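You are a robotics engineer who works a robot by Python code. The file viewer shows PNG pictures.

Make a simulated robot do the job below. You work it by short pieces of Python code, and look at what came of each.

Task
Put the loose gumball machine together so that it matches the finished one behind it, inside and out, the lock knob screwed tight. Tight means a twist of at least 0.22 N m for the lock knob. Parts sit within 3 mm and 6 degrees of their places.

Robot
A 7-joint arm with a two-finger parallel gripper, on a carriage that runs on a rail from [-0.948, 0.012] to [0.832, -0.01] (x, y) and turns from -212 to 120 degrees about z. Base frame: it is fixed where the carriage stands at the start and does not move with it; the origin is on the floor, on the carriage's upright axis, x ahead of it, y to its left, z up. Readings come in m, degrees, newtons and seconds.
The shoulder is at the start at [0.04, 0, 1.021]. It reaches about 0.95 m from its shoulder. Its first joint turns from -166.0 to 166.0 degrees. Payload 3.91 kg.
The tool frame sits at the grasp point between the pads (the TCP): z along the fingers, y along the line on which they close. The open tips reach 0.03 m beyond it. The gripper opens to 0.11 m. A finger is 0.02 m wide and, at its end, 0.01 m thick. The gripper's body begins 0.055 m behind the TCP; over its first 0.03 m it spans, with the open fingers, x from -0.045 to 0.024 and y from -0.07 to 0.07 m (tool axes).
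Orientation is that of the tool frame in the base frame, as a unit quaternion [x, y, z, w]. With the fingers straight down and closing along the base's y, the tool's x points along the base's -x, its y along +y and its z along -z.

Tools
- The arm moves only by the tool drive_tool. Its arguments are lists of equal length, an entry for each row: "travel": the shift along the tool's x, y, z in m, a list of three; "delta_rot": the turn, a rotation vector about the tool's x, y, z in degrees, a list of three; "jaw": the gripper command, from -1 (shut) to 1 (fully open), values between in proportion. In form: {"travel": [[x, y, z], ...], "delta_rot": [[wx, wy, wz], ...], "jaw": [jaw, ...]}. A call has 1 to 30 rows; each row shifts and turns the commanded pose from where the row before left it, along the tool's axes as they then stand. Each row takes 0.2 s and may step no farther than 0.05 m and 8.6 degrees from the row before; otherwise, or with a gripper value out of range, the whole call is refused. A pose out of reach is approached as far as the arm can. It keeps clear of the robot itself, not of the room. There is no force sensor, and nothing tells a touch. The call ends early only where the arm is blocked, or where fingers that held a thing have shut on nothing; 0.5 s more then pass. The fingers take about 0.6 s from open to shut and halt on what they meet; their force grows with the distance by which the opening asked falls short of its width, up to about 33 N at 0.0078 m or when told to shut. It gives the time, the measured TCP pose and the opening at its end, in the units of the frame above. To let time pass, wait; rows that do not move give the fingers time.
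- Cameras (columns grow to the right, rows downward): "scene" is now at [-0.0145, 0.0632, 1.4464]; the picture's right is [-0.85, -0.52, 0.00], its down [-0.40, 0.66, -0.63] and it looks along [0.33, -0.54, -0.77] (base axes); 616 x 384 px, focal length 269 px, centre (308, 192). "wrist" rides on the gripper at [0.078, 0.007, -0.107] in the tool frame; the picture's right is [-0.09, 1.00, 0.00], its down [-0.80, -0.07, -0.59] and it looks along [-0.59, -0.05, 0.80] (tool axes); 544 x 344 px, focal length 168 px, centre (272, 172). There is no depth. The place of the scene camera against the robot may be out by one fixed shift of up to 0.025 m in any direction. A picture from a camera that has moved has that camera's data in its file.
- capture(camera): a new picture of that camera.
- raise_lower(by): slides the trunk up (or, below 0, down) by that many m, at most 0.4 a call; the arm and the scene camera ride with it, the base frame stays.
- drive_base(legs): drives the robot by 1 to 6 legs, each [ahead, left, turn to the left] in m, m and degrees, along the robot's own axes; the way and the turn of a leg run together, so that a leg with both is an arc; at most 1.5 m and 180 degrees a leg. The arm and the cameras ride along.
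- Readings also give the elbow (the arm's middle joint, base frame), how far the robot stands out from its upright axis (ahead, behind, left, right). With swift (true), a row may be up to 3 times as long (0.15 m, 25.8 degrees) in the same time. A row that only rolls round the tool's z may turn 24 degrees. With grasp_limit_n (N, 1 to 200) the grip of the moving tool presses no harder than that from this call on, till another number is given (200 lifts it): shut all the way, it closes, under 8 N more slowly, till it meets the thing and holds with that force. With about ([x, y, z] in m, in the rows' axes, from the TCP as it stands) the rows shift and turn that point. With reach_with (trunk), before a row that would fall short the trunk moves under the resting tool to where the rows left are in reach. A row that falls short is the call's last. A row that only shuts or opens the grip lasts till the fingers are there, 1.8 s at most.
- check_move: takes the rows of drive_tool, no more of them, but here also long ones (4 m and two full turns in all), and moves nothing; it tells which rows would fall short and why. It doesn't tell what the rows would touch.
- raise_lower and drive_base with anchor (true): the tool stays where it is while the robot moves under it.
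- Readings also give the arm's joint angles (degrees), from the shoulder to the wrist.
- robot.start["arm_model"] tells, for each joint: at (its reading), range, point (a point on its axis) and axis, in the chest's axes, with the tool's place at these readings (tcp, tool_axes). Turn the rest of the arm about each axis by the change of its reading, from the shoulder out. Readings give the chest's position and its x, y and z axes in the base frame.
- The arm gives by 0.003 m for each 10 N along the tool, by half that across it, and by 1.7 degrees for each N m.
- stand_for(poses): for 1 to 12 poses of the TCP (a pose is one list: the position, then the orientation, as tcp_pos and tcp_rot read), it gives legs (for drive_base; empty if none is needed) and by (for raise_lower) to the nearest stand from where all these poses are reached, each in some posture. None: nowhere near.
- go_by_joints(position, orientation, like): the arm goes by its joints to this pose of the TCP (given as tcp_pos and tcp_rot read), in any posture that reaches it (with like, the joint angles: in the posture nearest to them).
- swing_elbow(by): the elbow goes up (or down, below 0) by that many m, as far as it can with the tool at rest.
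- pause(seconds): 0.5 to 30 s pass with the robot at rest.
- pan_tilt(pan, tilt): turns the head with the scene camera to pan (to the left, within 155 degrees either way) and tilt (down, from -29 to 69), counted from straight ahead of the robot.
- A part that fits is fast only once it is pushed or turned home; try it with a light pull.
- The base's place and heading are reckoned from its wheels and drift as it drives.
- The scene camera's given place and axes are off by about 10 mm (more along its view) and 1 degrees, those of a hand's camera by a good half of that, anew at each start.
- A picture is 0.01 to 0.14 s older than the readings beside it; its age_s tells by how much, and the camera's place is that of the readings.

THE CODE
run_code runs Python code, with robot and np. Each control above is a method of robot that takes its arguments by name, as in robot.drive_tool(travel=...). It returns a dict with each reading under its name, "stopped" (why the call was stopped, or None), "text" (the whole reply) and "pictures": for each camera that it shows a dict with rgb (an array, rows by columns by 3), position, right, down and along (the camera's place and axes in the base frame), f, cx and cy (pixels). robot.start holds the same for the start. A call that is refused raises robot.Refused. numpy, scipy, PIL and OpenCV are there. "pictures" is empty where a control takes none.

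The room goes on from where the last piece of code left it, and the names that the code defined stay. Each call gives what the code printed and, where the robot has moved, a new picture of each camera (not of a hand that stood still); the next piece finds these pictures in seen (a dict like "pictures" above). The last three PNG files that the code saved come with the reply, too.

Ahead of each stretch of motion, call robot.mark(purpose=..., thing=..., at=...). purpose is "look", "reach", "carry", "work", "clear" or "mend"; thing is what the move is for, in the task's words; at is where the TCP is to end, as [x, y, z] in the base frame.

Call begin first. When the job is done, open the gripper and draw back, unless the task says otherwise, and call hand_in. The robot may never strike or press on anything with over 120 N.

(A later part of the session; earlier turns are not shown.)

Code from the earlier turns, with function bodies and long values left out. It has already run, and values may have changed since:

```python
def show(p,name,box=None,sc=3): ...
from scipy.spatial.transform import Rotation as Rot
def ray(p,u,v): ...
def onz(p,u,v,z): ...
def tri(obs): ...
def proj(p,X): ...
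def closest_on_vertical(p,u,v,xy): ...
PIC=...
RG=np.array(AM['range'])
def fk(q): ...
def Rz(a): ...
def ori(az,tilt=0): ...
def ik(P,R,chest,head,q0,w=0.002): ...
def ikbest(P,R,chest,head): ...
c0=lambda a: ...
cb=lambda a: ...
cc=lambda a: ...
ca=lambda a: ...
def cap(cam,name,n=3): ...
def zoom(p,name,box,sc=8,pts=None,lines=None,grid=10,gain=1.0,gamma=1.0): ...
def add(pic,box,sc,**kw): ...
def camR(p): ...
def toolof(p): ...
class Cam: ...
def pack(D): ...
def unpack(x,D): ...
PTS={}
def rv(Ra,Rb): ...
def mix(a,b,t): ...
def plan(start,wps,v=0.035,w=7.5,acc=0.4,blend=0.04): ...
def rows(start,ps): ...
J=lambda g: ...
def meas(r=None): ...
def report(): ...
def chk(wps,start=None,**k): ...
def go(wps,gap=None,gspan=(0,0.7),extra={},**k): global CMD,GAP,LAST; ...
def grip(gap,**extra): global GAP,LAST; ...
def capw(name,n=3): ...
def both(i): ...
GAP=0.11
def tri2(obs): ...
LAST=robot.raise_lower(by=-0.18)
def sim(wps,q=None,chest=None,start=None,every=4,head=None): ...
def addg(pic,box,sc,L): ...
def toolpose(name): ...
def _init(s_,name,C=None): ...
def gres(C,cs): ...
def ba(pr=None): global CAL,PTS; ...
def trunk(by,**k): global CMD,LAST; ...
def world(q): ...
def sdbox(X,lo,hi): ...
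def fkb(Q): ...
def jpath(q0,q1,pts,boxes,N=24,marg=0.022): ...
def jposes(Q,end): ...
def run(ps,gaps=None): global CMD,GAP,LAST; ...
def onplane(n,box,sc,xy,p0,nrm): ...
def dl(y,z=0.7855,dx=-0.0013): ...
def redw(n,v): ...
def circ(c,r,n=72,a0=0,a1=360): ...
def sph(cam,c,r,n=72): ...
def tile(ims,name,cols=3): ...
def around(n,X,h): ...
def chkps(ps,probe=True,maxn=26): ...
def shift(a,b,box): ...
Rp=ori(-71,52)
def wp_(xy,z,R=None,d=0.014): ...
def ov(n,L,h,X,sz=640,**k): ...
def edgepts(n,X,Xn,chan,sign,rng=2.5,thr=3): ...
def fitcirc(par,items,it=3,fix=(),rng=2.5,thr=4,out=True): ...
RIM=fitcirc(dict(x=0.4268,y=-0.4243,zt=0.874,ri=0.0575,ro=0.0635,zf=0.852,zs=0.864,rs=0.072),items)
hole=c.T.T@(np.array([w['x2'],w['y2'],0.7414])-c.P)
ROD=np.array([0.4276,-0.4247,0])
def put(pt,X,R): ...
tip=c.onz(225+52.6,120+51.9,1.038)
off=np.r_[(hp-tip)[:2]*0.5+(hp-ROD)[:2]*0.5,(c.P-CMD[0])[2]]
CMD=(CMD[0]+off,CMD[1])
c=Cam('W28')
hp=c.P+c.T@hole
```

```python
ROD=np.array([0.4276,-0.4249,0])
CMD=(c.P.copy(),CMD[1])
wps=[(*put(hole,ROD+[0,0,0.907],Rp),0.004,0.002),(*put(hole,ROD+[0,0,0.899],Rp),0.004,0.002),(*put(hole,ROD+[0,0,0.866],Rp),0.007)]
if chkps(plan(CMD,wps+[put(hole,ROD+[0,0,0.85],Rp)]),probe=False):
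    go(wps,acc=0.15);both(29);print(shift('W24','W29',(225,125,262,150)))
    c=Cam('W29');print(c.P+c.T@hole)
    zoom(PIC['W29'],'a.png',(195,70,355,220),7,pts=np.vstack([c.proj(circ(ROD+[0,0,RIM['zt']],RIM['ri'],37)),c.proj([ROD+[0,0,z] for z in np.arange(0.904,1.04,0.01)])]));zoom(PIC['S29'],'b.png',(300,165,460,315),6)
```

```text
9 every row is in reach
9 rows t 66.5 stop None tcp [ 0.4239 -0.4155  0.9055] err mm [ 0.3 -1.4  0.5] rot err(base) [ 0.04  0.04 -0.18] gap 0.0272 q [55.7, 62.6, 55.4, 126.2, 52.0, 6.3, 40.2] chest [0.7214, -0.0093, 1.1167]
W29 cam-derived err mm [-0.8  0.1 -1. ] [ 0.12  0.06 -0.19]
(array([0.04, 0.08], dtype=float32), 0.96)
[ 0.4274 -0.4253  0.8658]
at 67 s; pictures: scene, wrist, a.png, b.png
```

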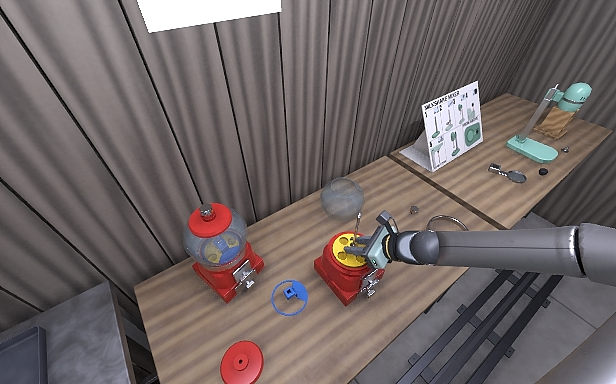

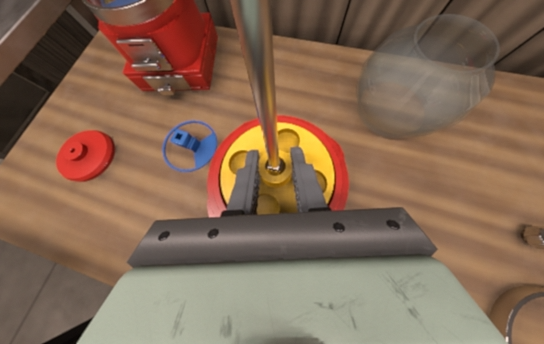

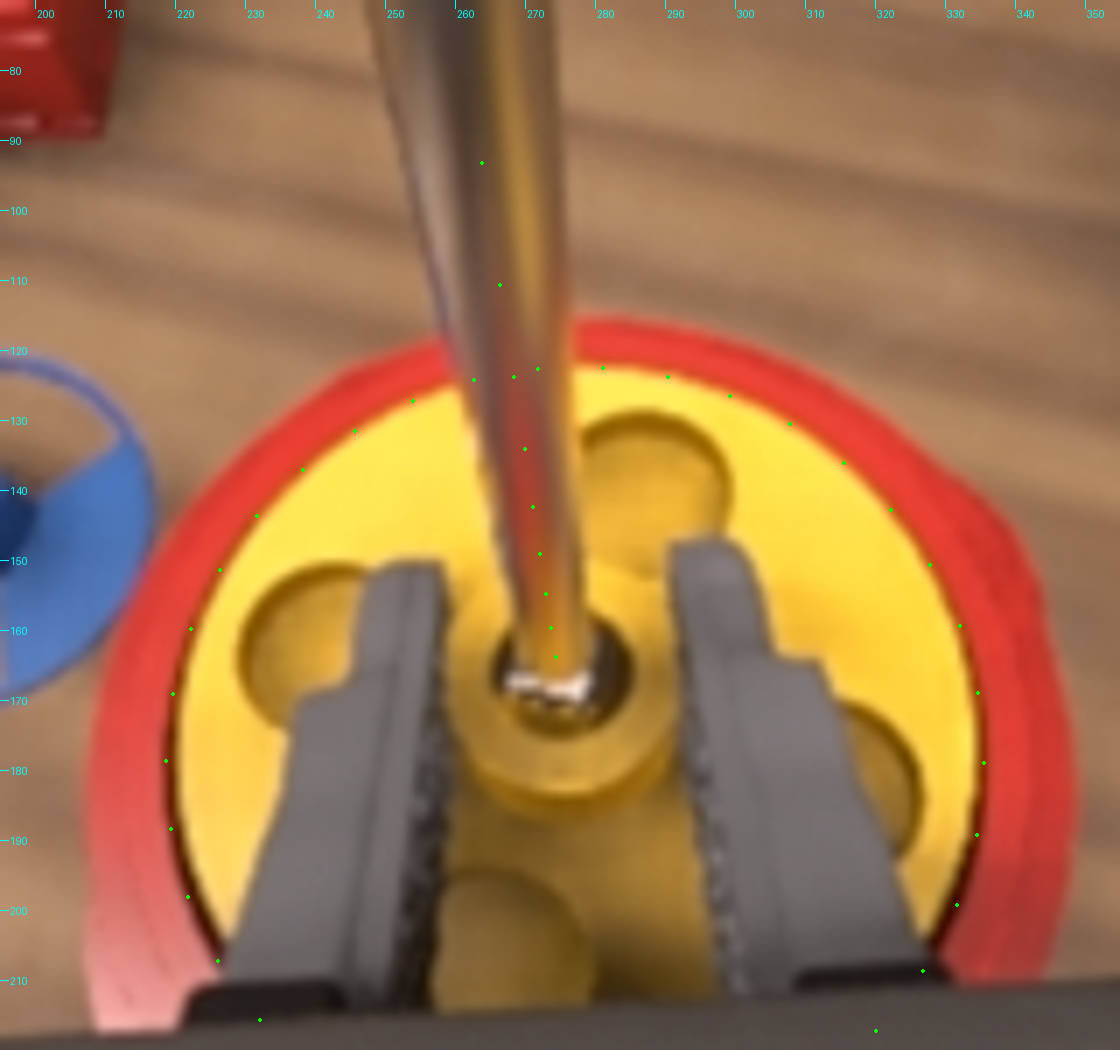

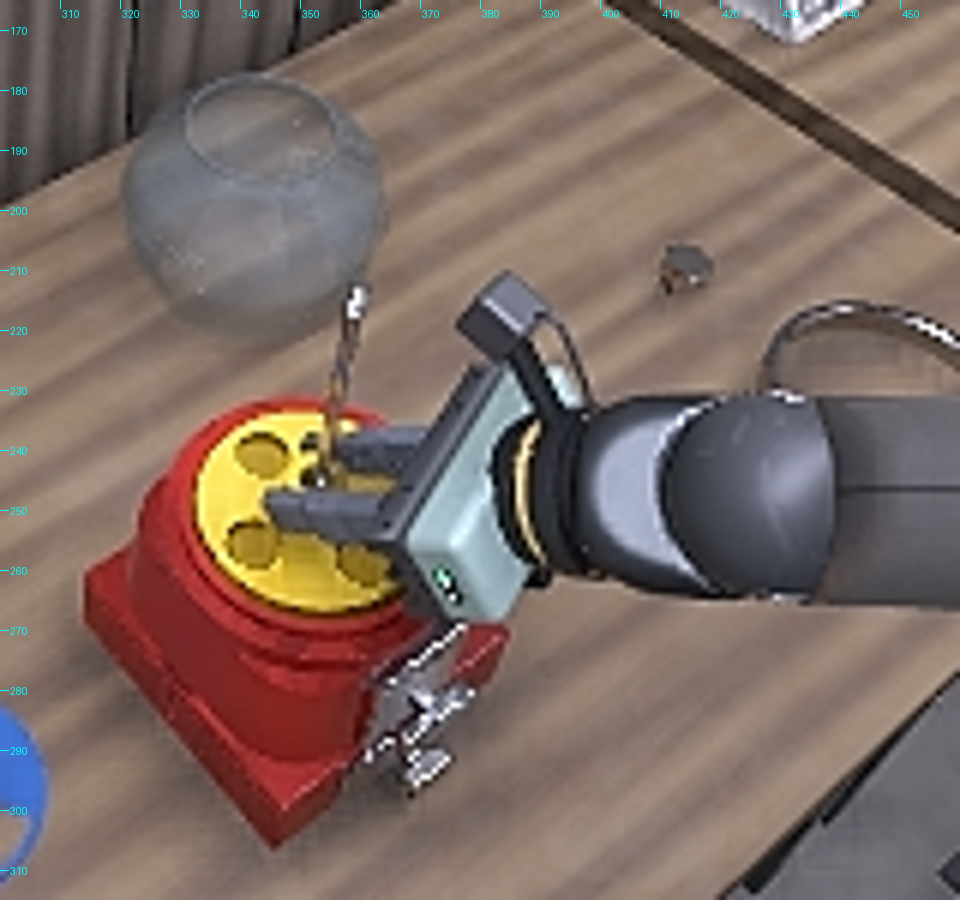

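```python
CMD=(CMD[0]+[-0.0004,-0.0003,-0.0002],CMD[1])
go([put(hole,ROD+[0,0,0.849],Rp)],v=0.004,acc=0.15);both(30);print(shift('W29','W30',(235,148,262,172)))
c=Cam('W30');print(c.P+c.T@hole)
zoom(PIC['W30'],'a.png',(195,70,355,220),7,pts=np.vstack([c.proj(circ(ROD+[0,0,RIM['zt']],RIM['ri'],37)),c.proj([ROD+[0,0,z] for z in np.arange(0.904,1.04,0.01)])]));zoom(PIC['S30'],'b.png',(300,165,460,315),6)
```

```text
5 rows t 67.7 stop None tcp [ 0.4241 -0.4154  0.8917] err mm [ 0.5 -1.3  3.7] rot err(base) [-0.32 -0.02 -0.18] gap 0.0272 q [55.9, 65.2, 55.0, 125.6, 51.2, 5.4, 38.8] chest [0.7217, -0.0089, 1.117]
W30 cam-derived err mm [-0.4 -0.1  2.7] [-0.22 -0.   -0.11]
(array([ 0.06, -0.12], dtype=float32), 0.963)
[ 0.4276 -0.4258  0.8523]
at 68 s; pictures: scene, wrist, a.png, b.png
```

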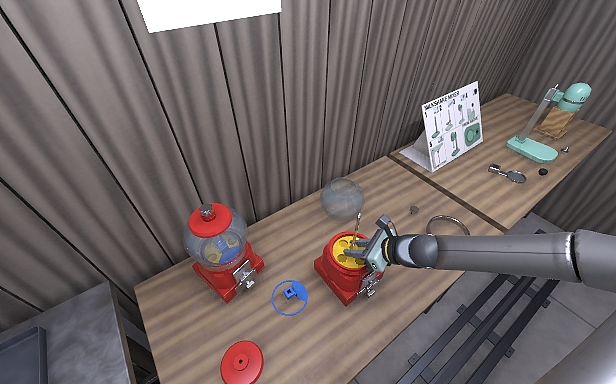

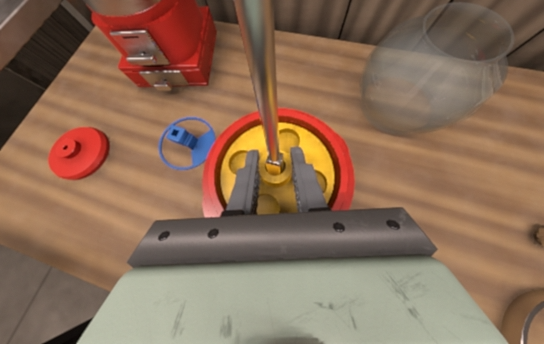

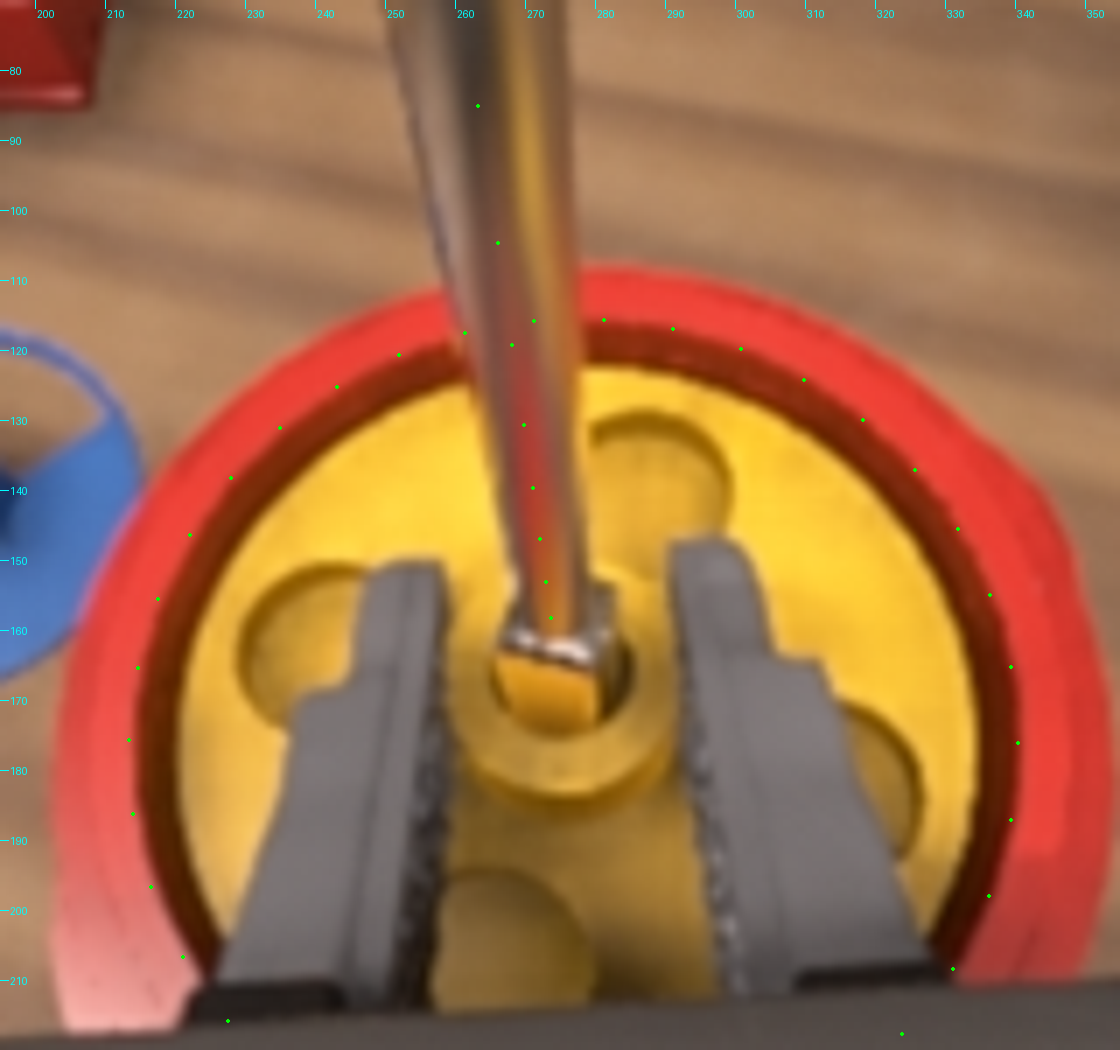

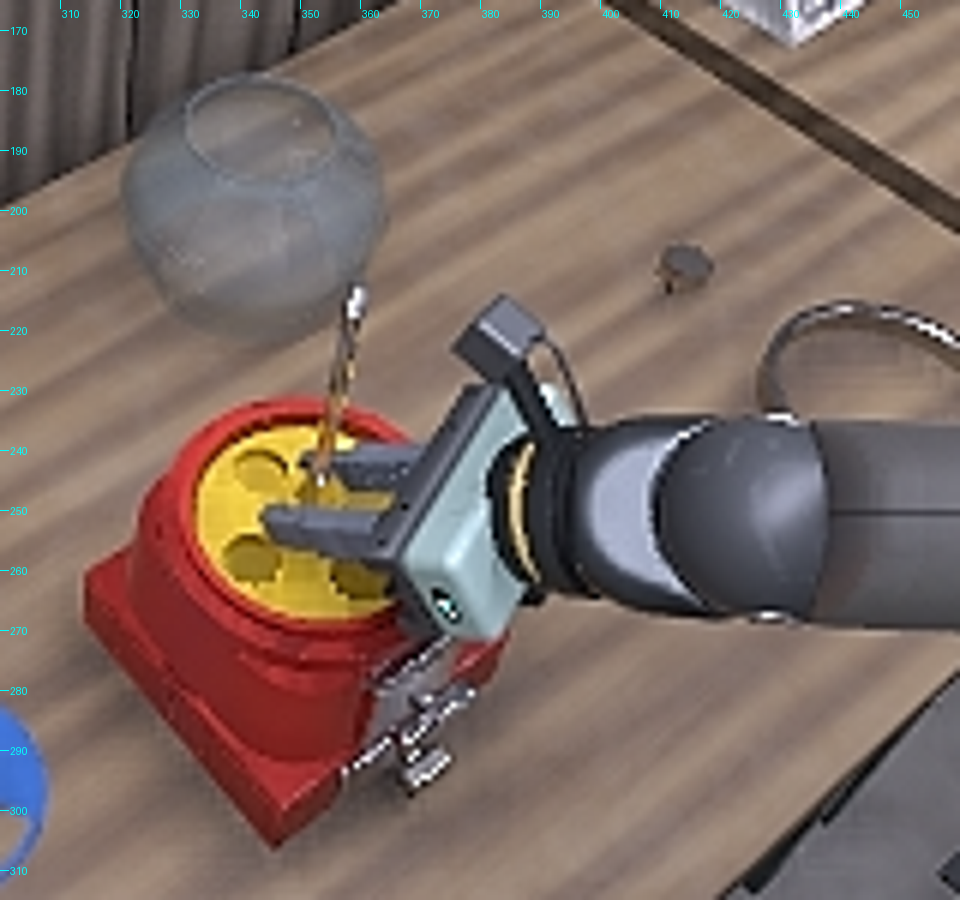

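```python
BC=np.r_[PTS['bluetop'][:2],0];BA=175.9
def boxl(c,az,x0,x1,hy,z0,z1):
    Q=Rz(az);P=lambda x,y,z:np.array(c)+Q@[x,y,z];r=[(x0,-hy),(x1,-hy),(x1,hy),(x0,hy),(x0,-hy)]
    return [[P(x,y,z) for x,y in r] for z in(z0,z1)]+[[P(x,y,z0),P(x,y,z1)] for x,y in r[:4]]
def ovl(n,L,h,X,sz=640,**k):
    c=Cam(n);return zoom(PIC[n],None,around(n,X,h),sz/(2*h),lines=[c.proj(l) for l in L],**k)
L=boxl(BC,BA,-0.0135,0.0135,0.0135,0.7635,0.7782)+boxl(BC,BA,-0.0059,0.0059,0.0059,0.7782,0.7782)[:1]+[circ(BC+[0,0,0.7432],0.056)]
X=BC+[0,0,0.765]
tile([ovl('W6',L,60,X,gamma=.8),ovl('W7',L,75,X,gamma=.8),ovl('W14',L,45,X,gamma=.8),ovl('W30',L,35,X,gamma=.8)],'a.png',2)
tile([ovl('W7',[],75,X,gamma=.7),ovl('W15',[],25,X,gamma=.7),ovl('W2',[],25,X,gamma=.8),ovl('W30',[],25,X,gamma=.8)],'b.png',2)
```

```text
at 68 s; pictures: a.png, b.png
```

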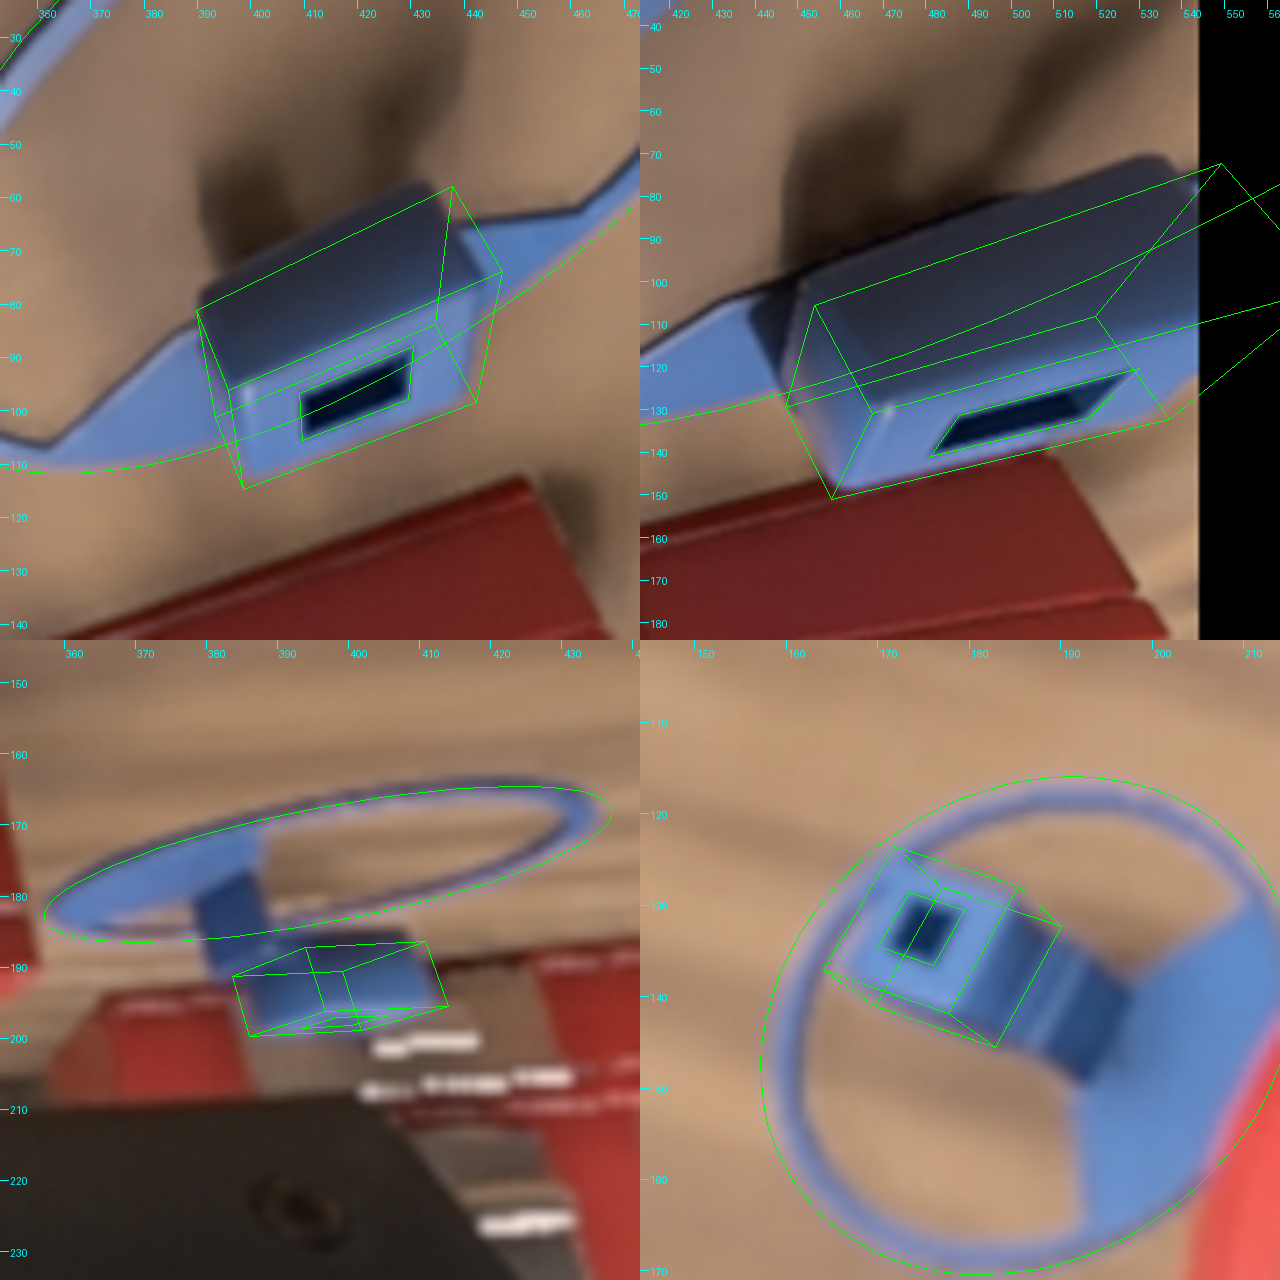

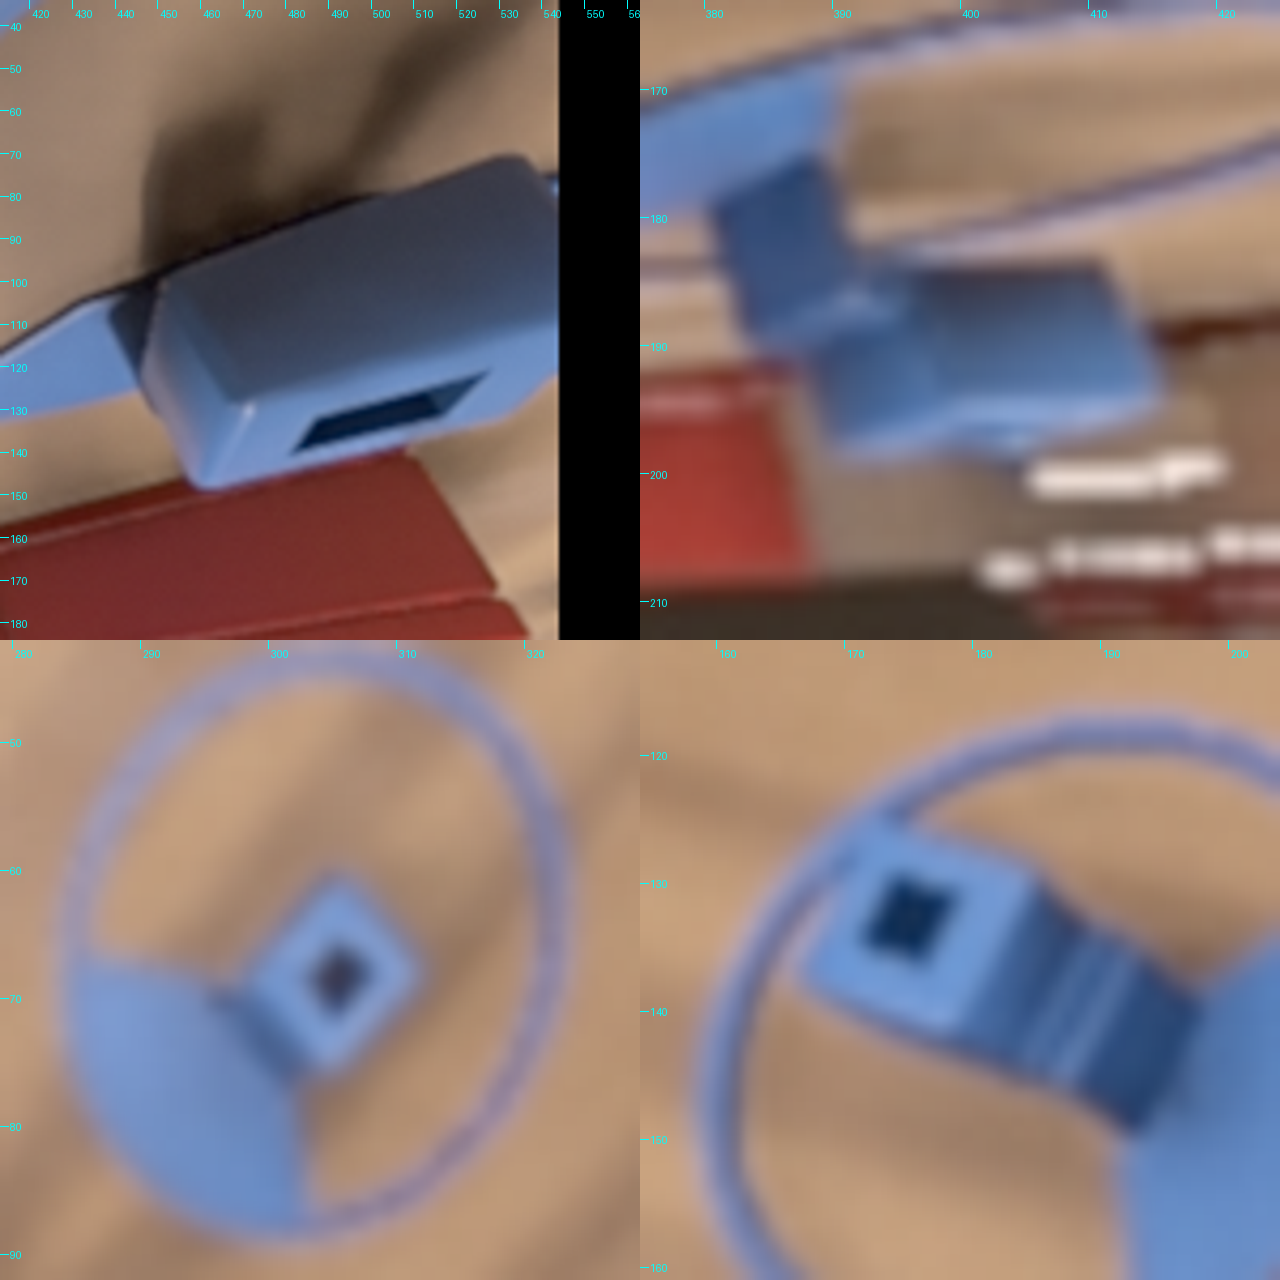

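```python
def track(ps,q=None,k3=0.0,W=np.ones(7)):
    q=np.array(LAST['joint angles'] if q is None else q,float);out=[]
    for P,R in ps:
        for it in range(6):
            Q=np.vstack([q,q+np.eye(7)*.01]);p,Rr=fkb(Q)
            Jm=np.vstack([(p[1:]-p[0]).T,Rot.from_matrix(Rr[1:]@Rr[0].T).as_rotvec().T*0.3])/np.radians(.01)*W
            e=np.r_[P-p[0],Rot.from_matrix(R@Rr[0].T).as_rotvec()*0.3];Ji=Jm.T@np.linalg.inv(Jm@Jm.T+1e-5*np.eye(6))
            z=np.zeros(7);z[2]=-np.radians(q[2])*k3*(it==0)
            q=np.clip(q+np.degrees(W*(Ji@e+z-Ji@Jm@z)),RG[:,0],RG[:,1])
        out.append(q.copy())
    return np.array(out)
FC=np.array([0.7257,-0.6587,0]);GC=np.array([0.2625,-0.644,0])
def sdcyl(X,c,r,z1):
    d=np.stack([np.linalg.norm(X[...,:2]-c[:2],axis=-1)-r,X[...,2]-z1],-1);return np.linalg.norm(np.maximum(d,0),axis=-1)+np.minimum(d.max(-1),0)
OBST={'rod':lambda X:sdcyl(X,ROD,0.004,1.04),'body':lambda X:sdcyl(X,ROD,0.08,0.875),'foot':lambda X:sdcyl(X,ROD,0.108,0.83),'fin':lambda X:sdcyl(X,FC,0.083,1.045),'finfoot':lambda X:sdcyl(X,FC,0.108,0.83),'globe':lambda X:sdcyl(X,GC,0.082,0.868),'table':lambda X:sdbox(X,[-1,-0.79,0],[1,-0.2,0.7415]),'wall':lambda X:X[...,1]+0.80}
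def gpts(gap):
    g=gap/2;L=[[x,y,z] for x,z in[(-0.03,-0.055),(0.024,-0.055),(-0.03,-0.1),(0.028,-0.1)] for y in np.linspace(-max(.058,g+.015),max(.058,g+.015),7)]+[[x,y,z] for x,z in[(-.045,-.06),(-.055,-.12)] for y in(-.03,0,.03)]
    L+=[[x,sy*y,z] for x in(-.01,.01) for sy in(-1,1) for y in(g,g+.012) for z in(.03,.015,0,-.02,-.04)]+[[x,y,z] for x,z in[(.09,-.098),(.105,-.12),(.066,-.115),(.08,-.14)] for y in(-.008,.022)]
    return np.array(L)
def clear(ps,Q=None,gap=None,held=None):
    G=gpts(GAP if gap is None else gap);G=G if held is None else np.vstack([G,held])
    X=np.array([p+G@R.T for p,R in ps]);print('hand',{k:(round(float(f(X).min()),3),int(f(X).min(1).argmin())) for k,f in OBST.items()})
    if Q is not None:
        A=[]
        for q in Q:
            p,R,pts=world(q);ax=pts[5]-pts[4];ax/=np.linalg.norm(ax);A.append([pts[5]-ax*t for t in np.linspace(0,0.36,10)]+[pts[5]+R[:,2]*t for t in(.03,.06)]+[pts[1]+(pts[3]-pts[1])*t for t in(.6,.8,1)])
        A=np.array(A);rad=np.r_[np.linspace(.047,.06,10),.042,.04,.062,.062,.065];print('arm',{k:(round(float((f(A)-rad).min()),3),int((f(A)-rad).min(1).argmin())) for k,f in OBST.items()})
# test of the elbow model on the last carry
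C0=CMD;st=PIC['W25']['cmd'];pp=plan(st,[PIC['W26']['cmd'],PIC['W27']['cmd'],PIC['W30']['cmd']],blend=0.001)
for k3 in(0,0.01): print(track(pp,PIC['W25']['rd']['joint angles'],k3)[-1].round(),LAST['joint angles'])
Rb=ori(175.9,50);pre=wp_(BC+[0.012,0,0],0.825,Rb,0.008)
wps=[(CMD[0]+[-0.013,0.038,0.035],CMD[1],0.015,0.02),([0.47,-0.335,0.945],ori(-10,25),None,0.06),([0.555,-0.36,0.94],ori(70,15),None,0.06),([0.62,-0.43,0.89],ori(140,35),None,0.06),pre]
pp=plan(CMD,wps,w=12);print(len(pp));Q=track(pp);print(Q[::3].round());clear(pp,Q,0.048);chkps(pp)
```

```text
[ 56.  66.  55. 126.  48.   5.  41.] [55.9, 65.2, 55.0, 125.6, 51.2, 5.4, 38.8]
[ 56.  65.  55. 126.  53.   5.  37.] [55.9, 65.2, 55.0, 125.6, 51.2, 5.4, 38.8]
27
[[ 57.  65.  55. 126.  51.   6.  39.]
 [ 57.  52.  50. 128.  48.  18.  42.]
 [ 38.  38.  34. 124.  26.  36.  47.]
 [ 25.  33.  30. 123.   6.  44.  44.]
 [ 16.  33.  33. 123. -10.  46.  33.]
 [  7.  34.  36. 123. -25.  49.  23.]
 [ -6.  41.  37. 119. -40.  59.  13.]
 [-19.  49.  36. 113. -54.  69.   0.]
 [-32.  58.  30. 111. -74.  75.  -7.]]
hand {'rod': (0.014, 10), 'body': (-0.009, 0), 'foot': (0.036, 0), 'fin': (0.039, 24), 'finfoot': (0.024, 26), 'globe': (0.156, 0), 'table': (0.062, 26), 'wall': (0.262, 24)}
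arm {'rod': (0.036, 11), 'body': (0.078, 0), 'foot': (0.113, 0), 'fin': (0.025, 22), 'finfoot': (0.079, 26), 'globe': (0.264, 0), 'table': (0.142, 26), 'wall': (0.249, 22)}
26 every row is in reach
at 68 s; pictures: scene, wrist
```

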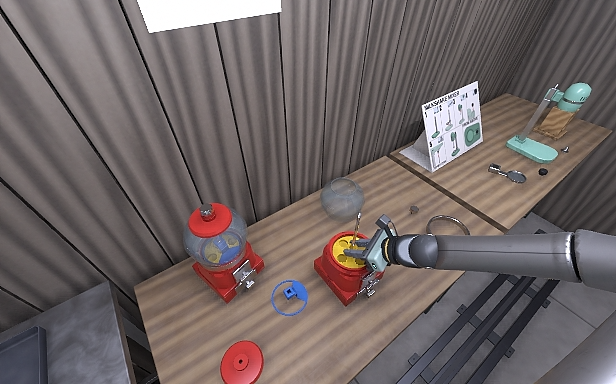

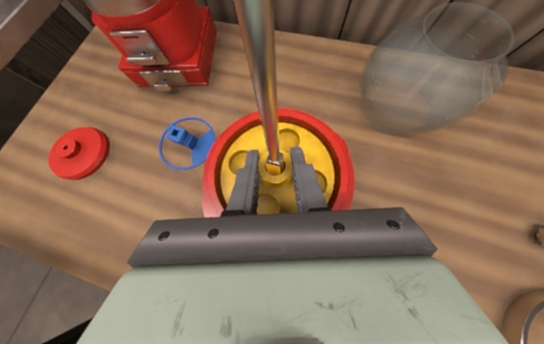

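```python
Rb2=ori(88.9,50)
wps=[(CMD[0]+[-0.013,0.04,0.035],CMD[1],0.015,0.02),([0.47,-0.318,0.945],ori(-10,22),None,0.06),([0.565,-0.345,0.94],ori(70,15),None,0.06),([0.625,-0.415,0.89],ori(145,33),None,0.06),pre]
pp=plan(CMD,wps,w=12);print(len(pp));Q=track(pp);print(Q[-1].round());clear(pp,Q,0.048)
gb=wp_(BC,0.781,Rb,0.008)
p2=plan(pre,[gb]);Q2=track(p2,Q[-1]);clear(p2,Q2,0.048)
w3=[wp_(BC,0.86,Rb,0.008),(*wp_([0.56,-0.44],1.08,ori(150,50),0.008),None,0.08),(*wp_(ROD,1.095,Rb2,0.008),None,0.005),wp_(ROD,0.905,Rb2,0.008)]
p3=plan(gb,w3);Q3=track(p3,Q2[-1]);print(Q3[::2].round());clear(p3,Q3,0.026)
```

```text
27
[-36.  60.  28. 111. -80.  75.  -9.]
hand {'rod': (0.02, 0), 'body': (-0.009, 0), 'foot': (0.036, 0), 'fin': (0.04, 26), 'finfoot': (0.024, 26), 'globe': (0.156, 0), 'table': (0.062, 26), 'wall': (0.264, 26)}
arm {'rod': (0.053, 12), 'body': (0.078, 0), 'foot': (0.113, 0), 'fin': (0.045, 22), 'finfoot': (0.079, 26), 'globe': (0.264, 0), 'table': (0.142, 26), 'wall': (0.268, 23)}
hand {'rod': (0.168, 3), 'body': (0.092, 3), 'foot': (0.064, 3), 'fin': (0.04, 1), 'finfoot': (0.015, 3), 'globe': (0.278, 3), 'table': (0.018, 3), 'wall': (0.264, 0)}
arm {'rod': (0.222, 3), 'body': (0.194, 3), 'foot': (0.172, 3), 'fin': (0.055, 3), 'finfoot': (0.047, 3), 'globe': (0.381, 3), 'table': (0.098, 3), 'wall': (0.271, 3)}
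[[-36.  65.  25. 109. -83.  74.  -7.]
 [-34.  58.  28. 112. -79.  75. -10.]
 [-30.  49.  31. 114. -72.  78. -15.]
 [-26.  41.  33. 113. -63.  82. -21.]
 [-22.  34.  33. 110. -55.  88. -25.]
 [-18.  33.  31. 102. -47.  94. -26.]
 [-15.  36.  27.  95. -41. 100. -23.]
 [-12.  39.  24.  87. -35. 104. -19.]
 [ -9.  42.  21.  79. -29. 109. -15.]
 [ -8.  48.  19.  80. -28. 104. -11.]
 [ -9.  54.  19.  81. -29.  98.  -9.]
 [ -9.  59.  18.  80. -30.  94.  -7.]]
hand {'rod': (0.009, 19), 'body': (0.008, 23), 'foot': (0.053, 23), 'fin': (0.04, 3), 'finfoot': (0.016, 0), 'globe': (0.108, 23), 'table': (0.025, 0), 'wall': (0.235, 14)}
arm {'rod': (0.067, 23), 'body': (0.094, 23), 'foot': (0.134, 23), 'fin': (0.041, 5), 'finfoot': (0.051, 0), 'globe': (0.134, 23), 'table': (0.105, 0), 'wall': (0.164, 16)}
at 68 s; pictures: none, as the robot has not moved
```

```python
robot.mark(purpose='clear',thing='dispensing wheel',at=wps[0][0].tolist())
up_=(CMD[0]+[0,0,0.0035],CMD[1]);run([up_]*3,[0.048]*3)
if LAST['finger_gap']>0.043:
    robot.mark(purpose='reach',thing='blue cover',at=gb[0].tolist())
    go(wps,w=12,extra=dict(swift=True));both(31)
    show(PIC['W31'],'a.png',None,2.5);zoom(PIC['W31'],'b.png',(205,85,345,215),8);zoom(PIC['S31'],'c.png',(180,165,420,345),5)
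```

```text
t 68.4 stop None tcp [ 0.4241 -0.4162  0.8899] err mm [ 0.5 -2.1 -1.6] rot err(base) [-0.32 -0.02 -0.18] gap 0.0484 q [56.0, 65.6, 55.2, 125.7, 51.1, 5.0, 38.7] chest [0.7215, -0.0093, 1.1166]
27 rows t 74.2 stop None tcp [ 0.6397 -0.4741  0.8301] err mm [ 1.3 -3.  -0. ] rot err(base) [ 0.32 -0.06 -0.1 ] gap 0.0484 q [-35.6, 60.6, 28.3, 110.1, -80.0, 76.1, -9.6] chest [0.7215, -0.0094, 1.117]
W31 cam-derived err mm [ 1.3 -3.4 -1. ] [ 0.18 -0.05 -0.03]
at 74 s; pictures: scene, wrist, a.png, b.png, c.png
```

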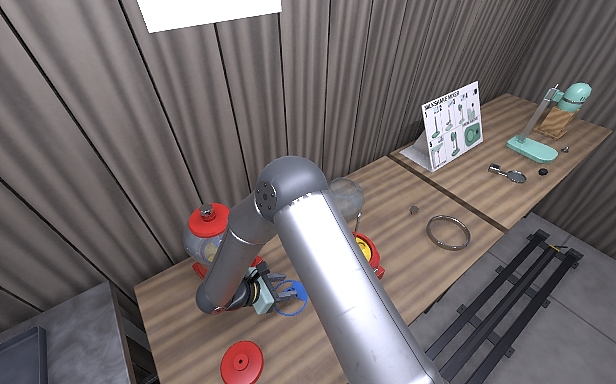

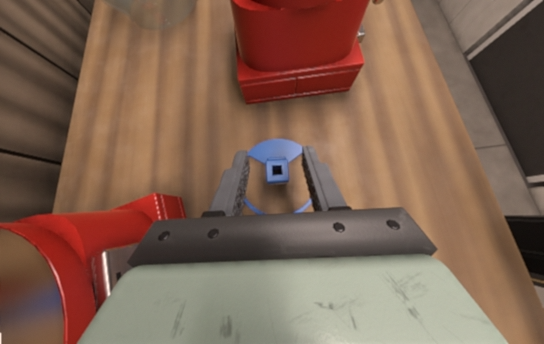

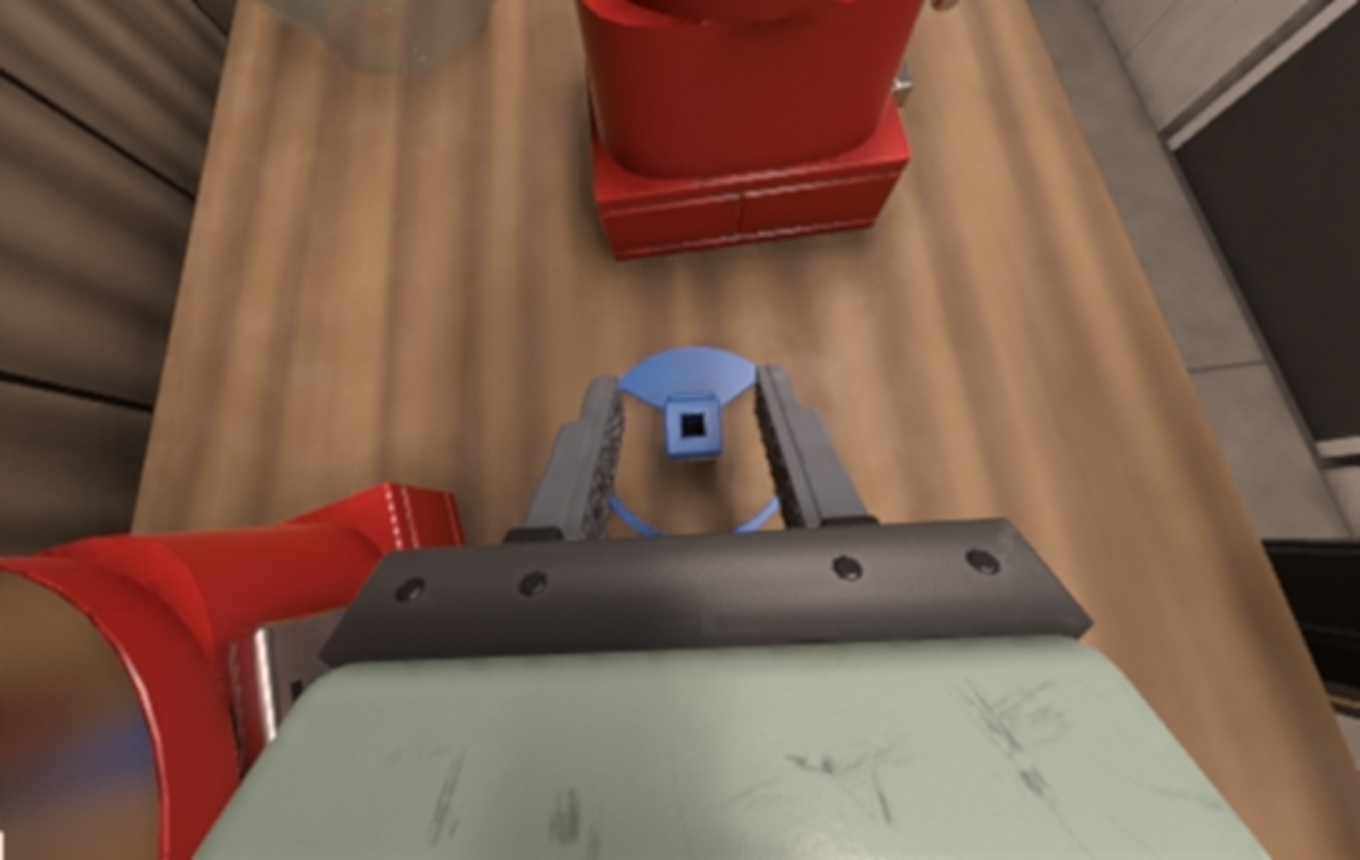

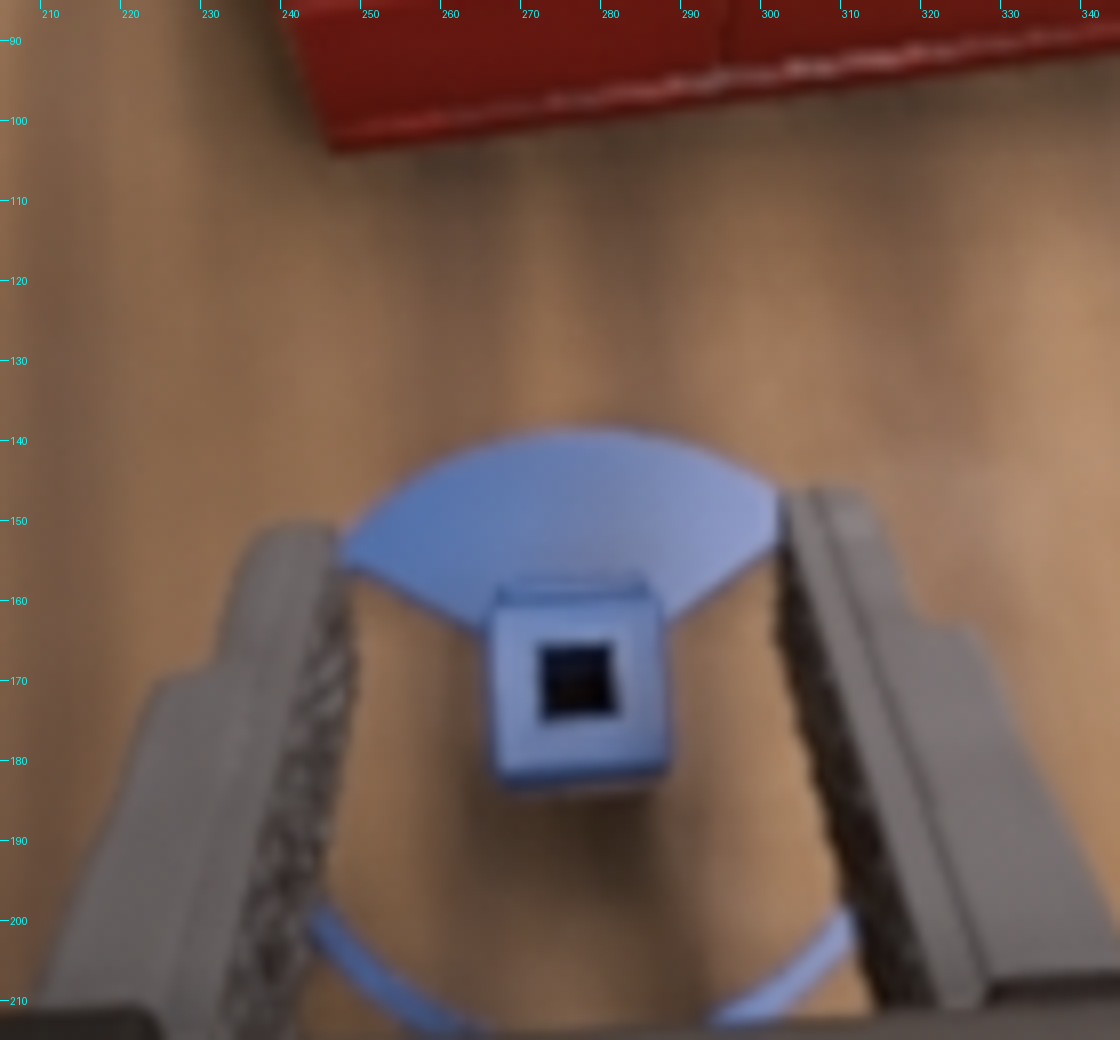

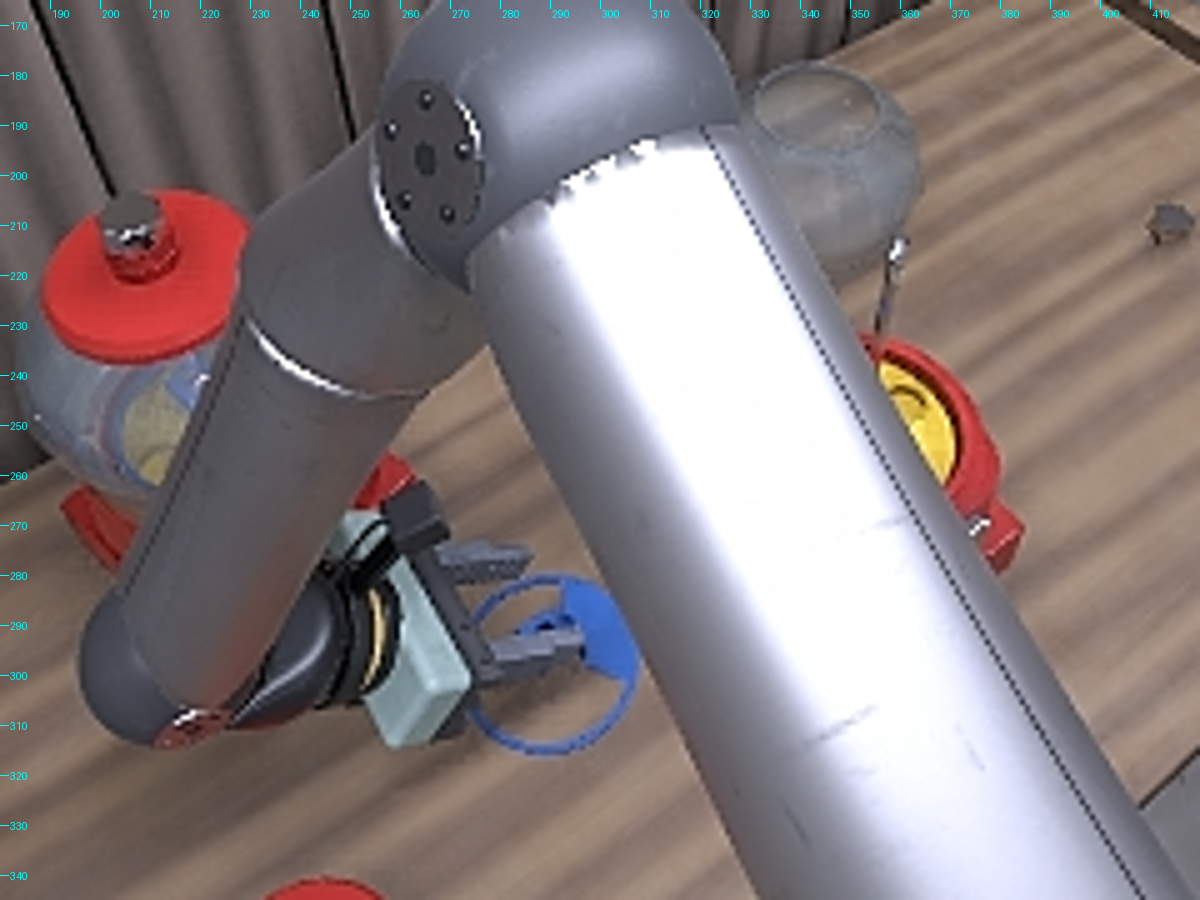

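```python
add('W31',(205,85),8,bluetop=(578,682),h3=(537,645),h4=(614,642),h1=(620,718),h2=(540,722),c3b=(328,158));add('W31',(0,0),2.5,c2b=(872,228),c2t=(912,158))
ba(['W','nW31','rodtop','bluetop','h1','h2','h3','h4'])
c=Cam('W31');CMD=(c.P.copy(),c.T.copy());BC=np.r_[c.onz(205+578/8,85+682/8,0.7782)[:2],0];print(BC)
gb=wp_(BC,0.781,Rb,0.008)
go([gb],v=0.015);capw('W32');grip(0);capw('W33')
robot.mark(purpose='carry',thing='blue cover',at=wp_(ROD,0.905,Rb2,0.008)[0].tolist())
tile([zoom(PIC[n],None,(205,100,345,220),5) for n in('W32','W33')],'a.png',2)
```

```text
W [-0.0041 -0.0041 -0.0004  0.0053  0.006  -0.008  -0.0014 -0.0004 -0.1019 -0.2444] [0.0002 0.0003 0.0006 0.0017 0.0011 0.0011 0.0019 0.0009 0.2304 0.3007]
nW31 [-0.0004  0.0007  0.0003 -0.0004  0.0007 -0.0004] [0.0004 0.0003 0.0004 0.0012 0.0012 0.0012]
bluetop [ 0.6206 -0.471   0.7777] [0.0004 0.0003 0.0005]
rodtop [ 0.4278 -0.4256  1.0389] [0.0003 0.0005 0.0007]
h1 [ 0.6264 -0.4657  0.7778] [0.0006 0.0003 0.0008]
h2 [ 0.6254 -0.4772  0.7775] [0.0006 0.0003 0.0007]
h3 [ 0.6142 -0.4765  0.777 ] [0.0006 0.0003 0.0008]
h4 [ 0.6152 -0.465   0.7775] [0.0006 0.0003 0.0008]
rms 0.2918427454197409 [(('S0', 'f1b'), array([-0.7,  0.8])), (('S0', 'tab3'), array([ 1.7, -0.5])), (('W0', 'bluetop'), array([-0.9,  0.5])), (('S2', 'rodtop'), array([-0. , -1.2])), (('S2', 'tab2'), array([-1.2, -0.4])), (('W3', 'c3t'), array([-1. , -1.3]))]
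[ 0.6206 -0.4711  0.    ]
5 rows t 75.6 stop None tcp [ 0.6256 -0.4717  0.7857] err mm [-1.1 -0.1 -0.4] rot err(base) [-0.4  -0.03 -0.01] gap 0.0484 q [-36.1, 65.7, 25.2, 108.1, -83.8, 73.4, -6.3] chest [0.7215, -0.0093, 1.117]
W32 cam-derived err mm [-1.5 -0.1  0.2] [-0.52 -0.11 -0.06]
t 76.6 stop None tcp [ 0.6256 -0.4717  0.7857] err mm [-1.1 -0.1 -0.4] rot err(base) [-0.4  -0.03 -0.01] gap 0.0249 q [-36.1, 65.7, 25.2, 108.1, -83.8, 73.4, -6.3] chest [0.7215, -0.0093, 1.117]
W33 cam-derived err mm [-1.6 -0.1  0.2] [-0.54 -0.13 -0.07]
at 77 s; pictures: scene, wrist, a.png
```

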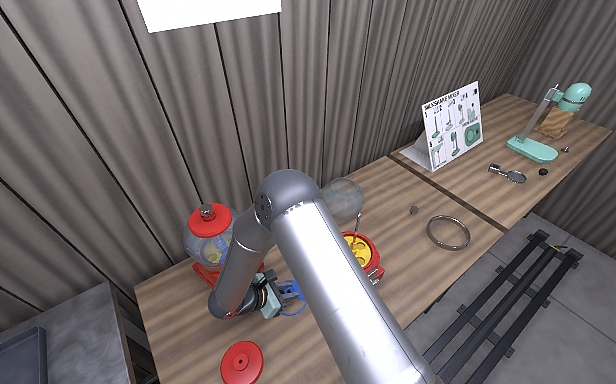

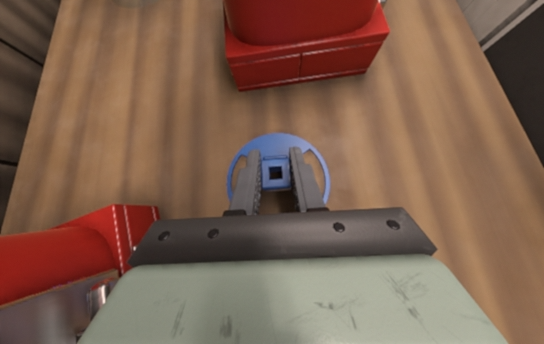

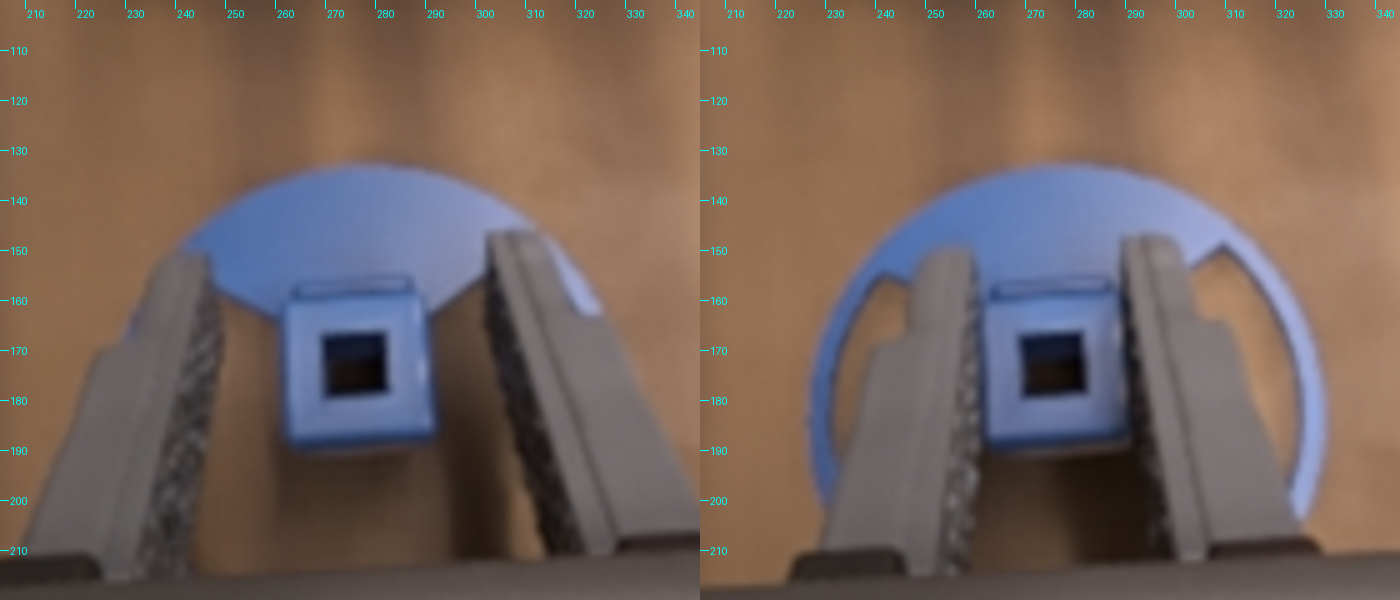

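```python
c=Cam('W33');zoom(PIC['W33'],'c.png',(250,150,300,200),16)
hc=c.onz(205+(1054-700)/5,100+362.5/5,0.7777);print(hc,c.P-CMD[0])
bhole=c.T.T@(hc-c.P);RB=c.T.T@Rz(np.degrees(np.arctan2(-c.T[0,1],c.T[1,1]))+180);print(bhole,RB)
Rb2=Rz(88.9)@RB.T;print(rv(ori(88.9,50),Rb2))
w3=[(CMD[0]+[0,0,0.012],CMD[1],0.005,0.002),(CMD[0]+[0,0.004,0.08],CMD[1],0.02,0.04),(*put(bhole,[0.575,-0.435,1.06],ori(140,50)),0.028,0.08),(*put(bhole,ROD+[0.085,0,1.088],Rb2),0.028)]
p3=plan(CMD,w3,acc=0.15);Q3=track(p3);clear(p3,Q3,0.026,held=bhole+circ([0,0,-0.036],0.055,12)@RB.T)
if np.linalg.norm(rv(ori(88.9,50),Rb2))<2 and chkps(plan(CMD,w3+[put(bhole,ROD+[0,0,1.088],Rb2),put(bhole,ROD+[0,0,0.9],Rb2)])):
    go(w3,acc=0.15);both(34);print(shift('W33','W34',(262,156,290,188)))
    show(PIC['W34'],'a.png',None,2.5);zoom(PIC['W34'],'b.png',(175,90,335,215),8)
```

```text
[ 0.62   -0.4713  0.7777] [-0.0009 -0.0001 -0.0001]
[-0.0026  0.      0.0099] [[ 0.6443 -0.0062  0.7647]
 [ 0.     -1.     -0.0081]
 [ 0.7648  0.0052 -0.6443]]
[ 0.297  -0.1138  0.3532]
hand {'rod': (0.03, 23), 'body': (0.049, 8), 'foot': (0.033, 6), 'fin': (0.04, 0), 'finfoot': (0.015, 0), 'globe': (0.257, 8), 'table': (0.002, 0), 'wall': (0.236, 17)}
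arm {'rod': (0.165, 23), 'body': (0.195, 0), 'foot': (0.173, 0), 'fin': (0.033, 9), 'finfoot': (0.048, 0), 'globe': (0.332, 23), 'table': (0.1, 0), 'wall': (0.165, 20)}
26 every row is in reach
24 rows t 81.8 stop None tcp [ 0.5136 -0.4275  1.0985] err mm [1.1 3.3 2.1] rot err(base) [-0.39  0.02  0.07] gap 0.0249 q [-12.5, 38.5, 22.9, 87.1, -21.3, 107.0, -4.6] chest [0.7215, -0.0093, 1.1168]
W34 cam-derived err mm [0.5 1.9 0.1] [-0.33  0.04  0.06]
(array([ 0.63, -0.88], dtype=float32), 0.403)
at 82 s; pictures: scene, wrist, c.png, a.png, b.png
```

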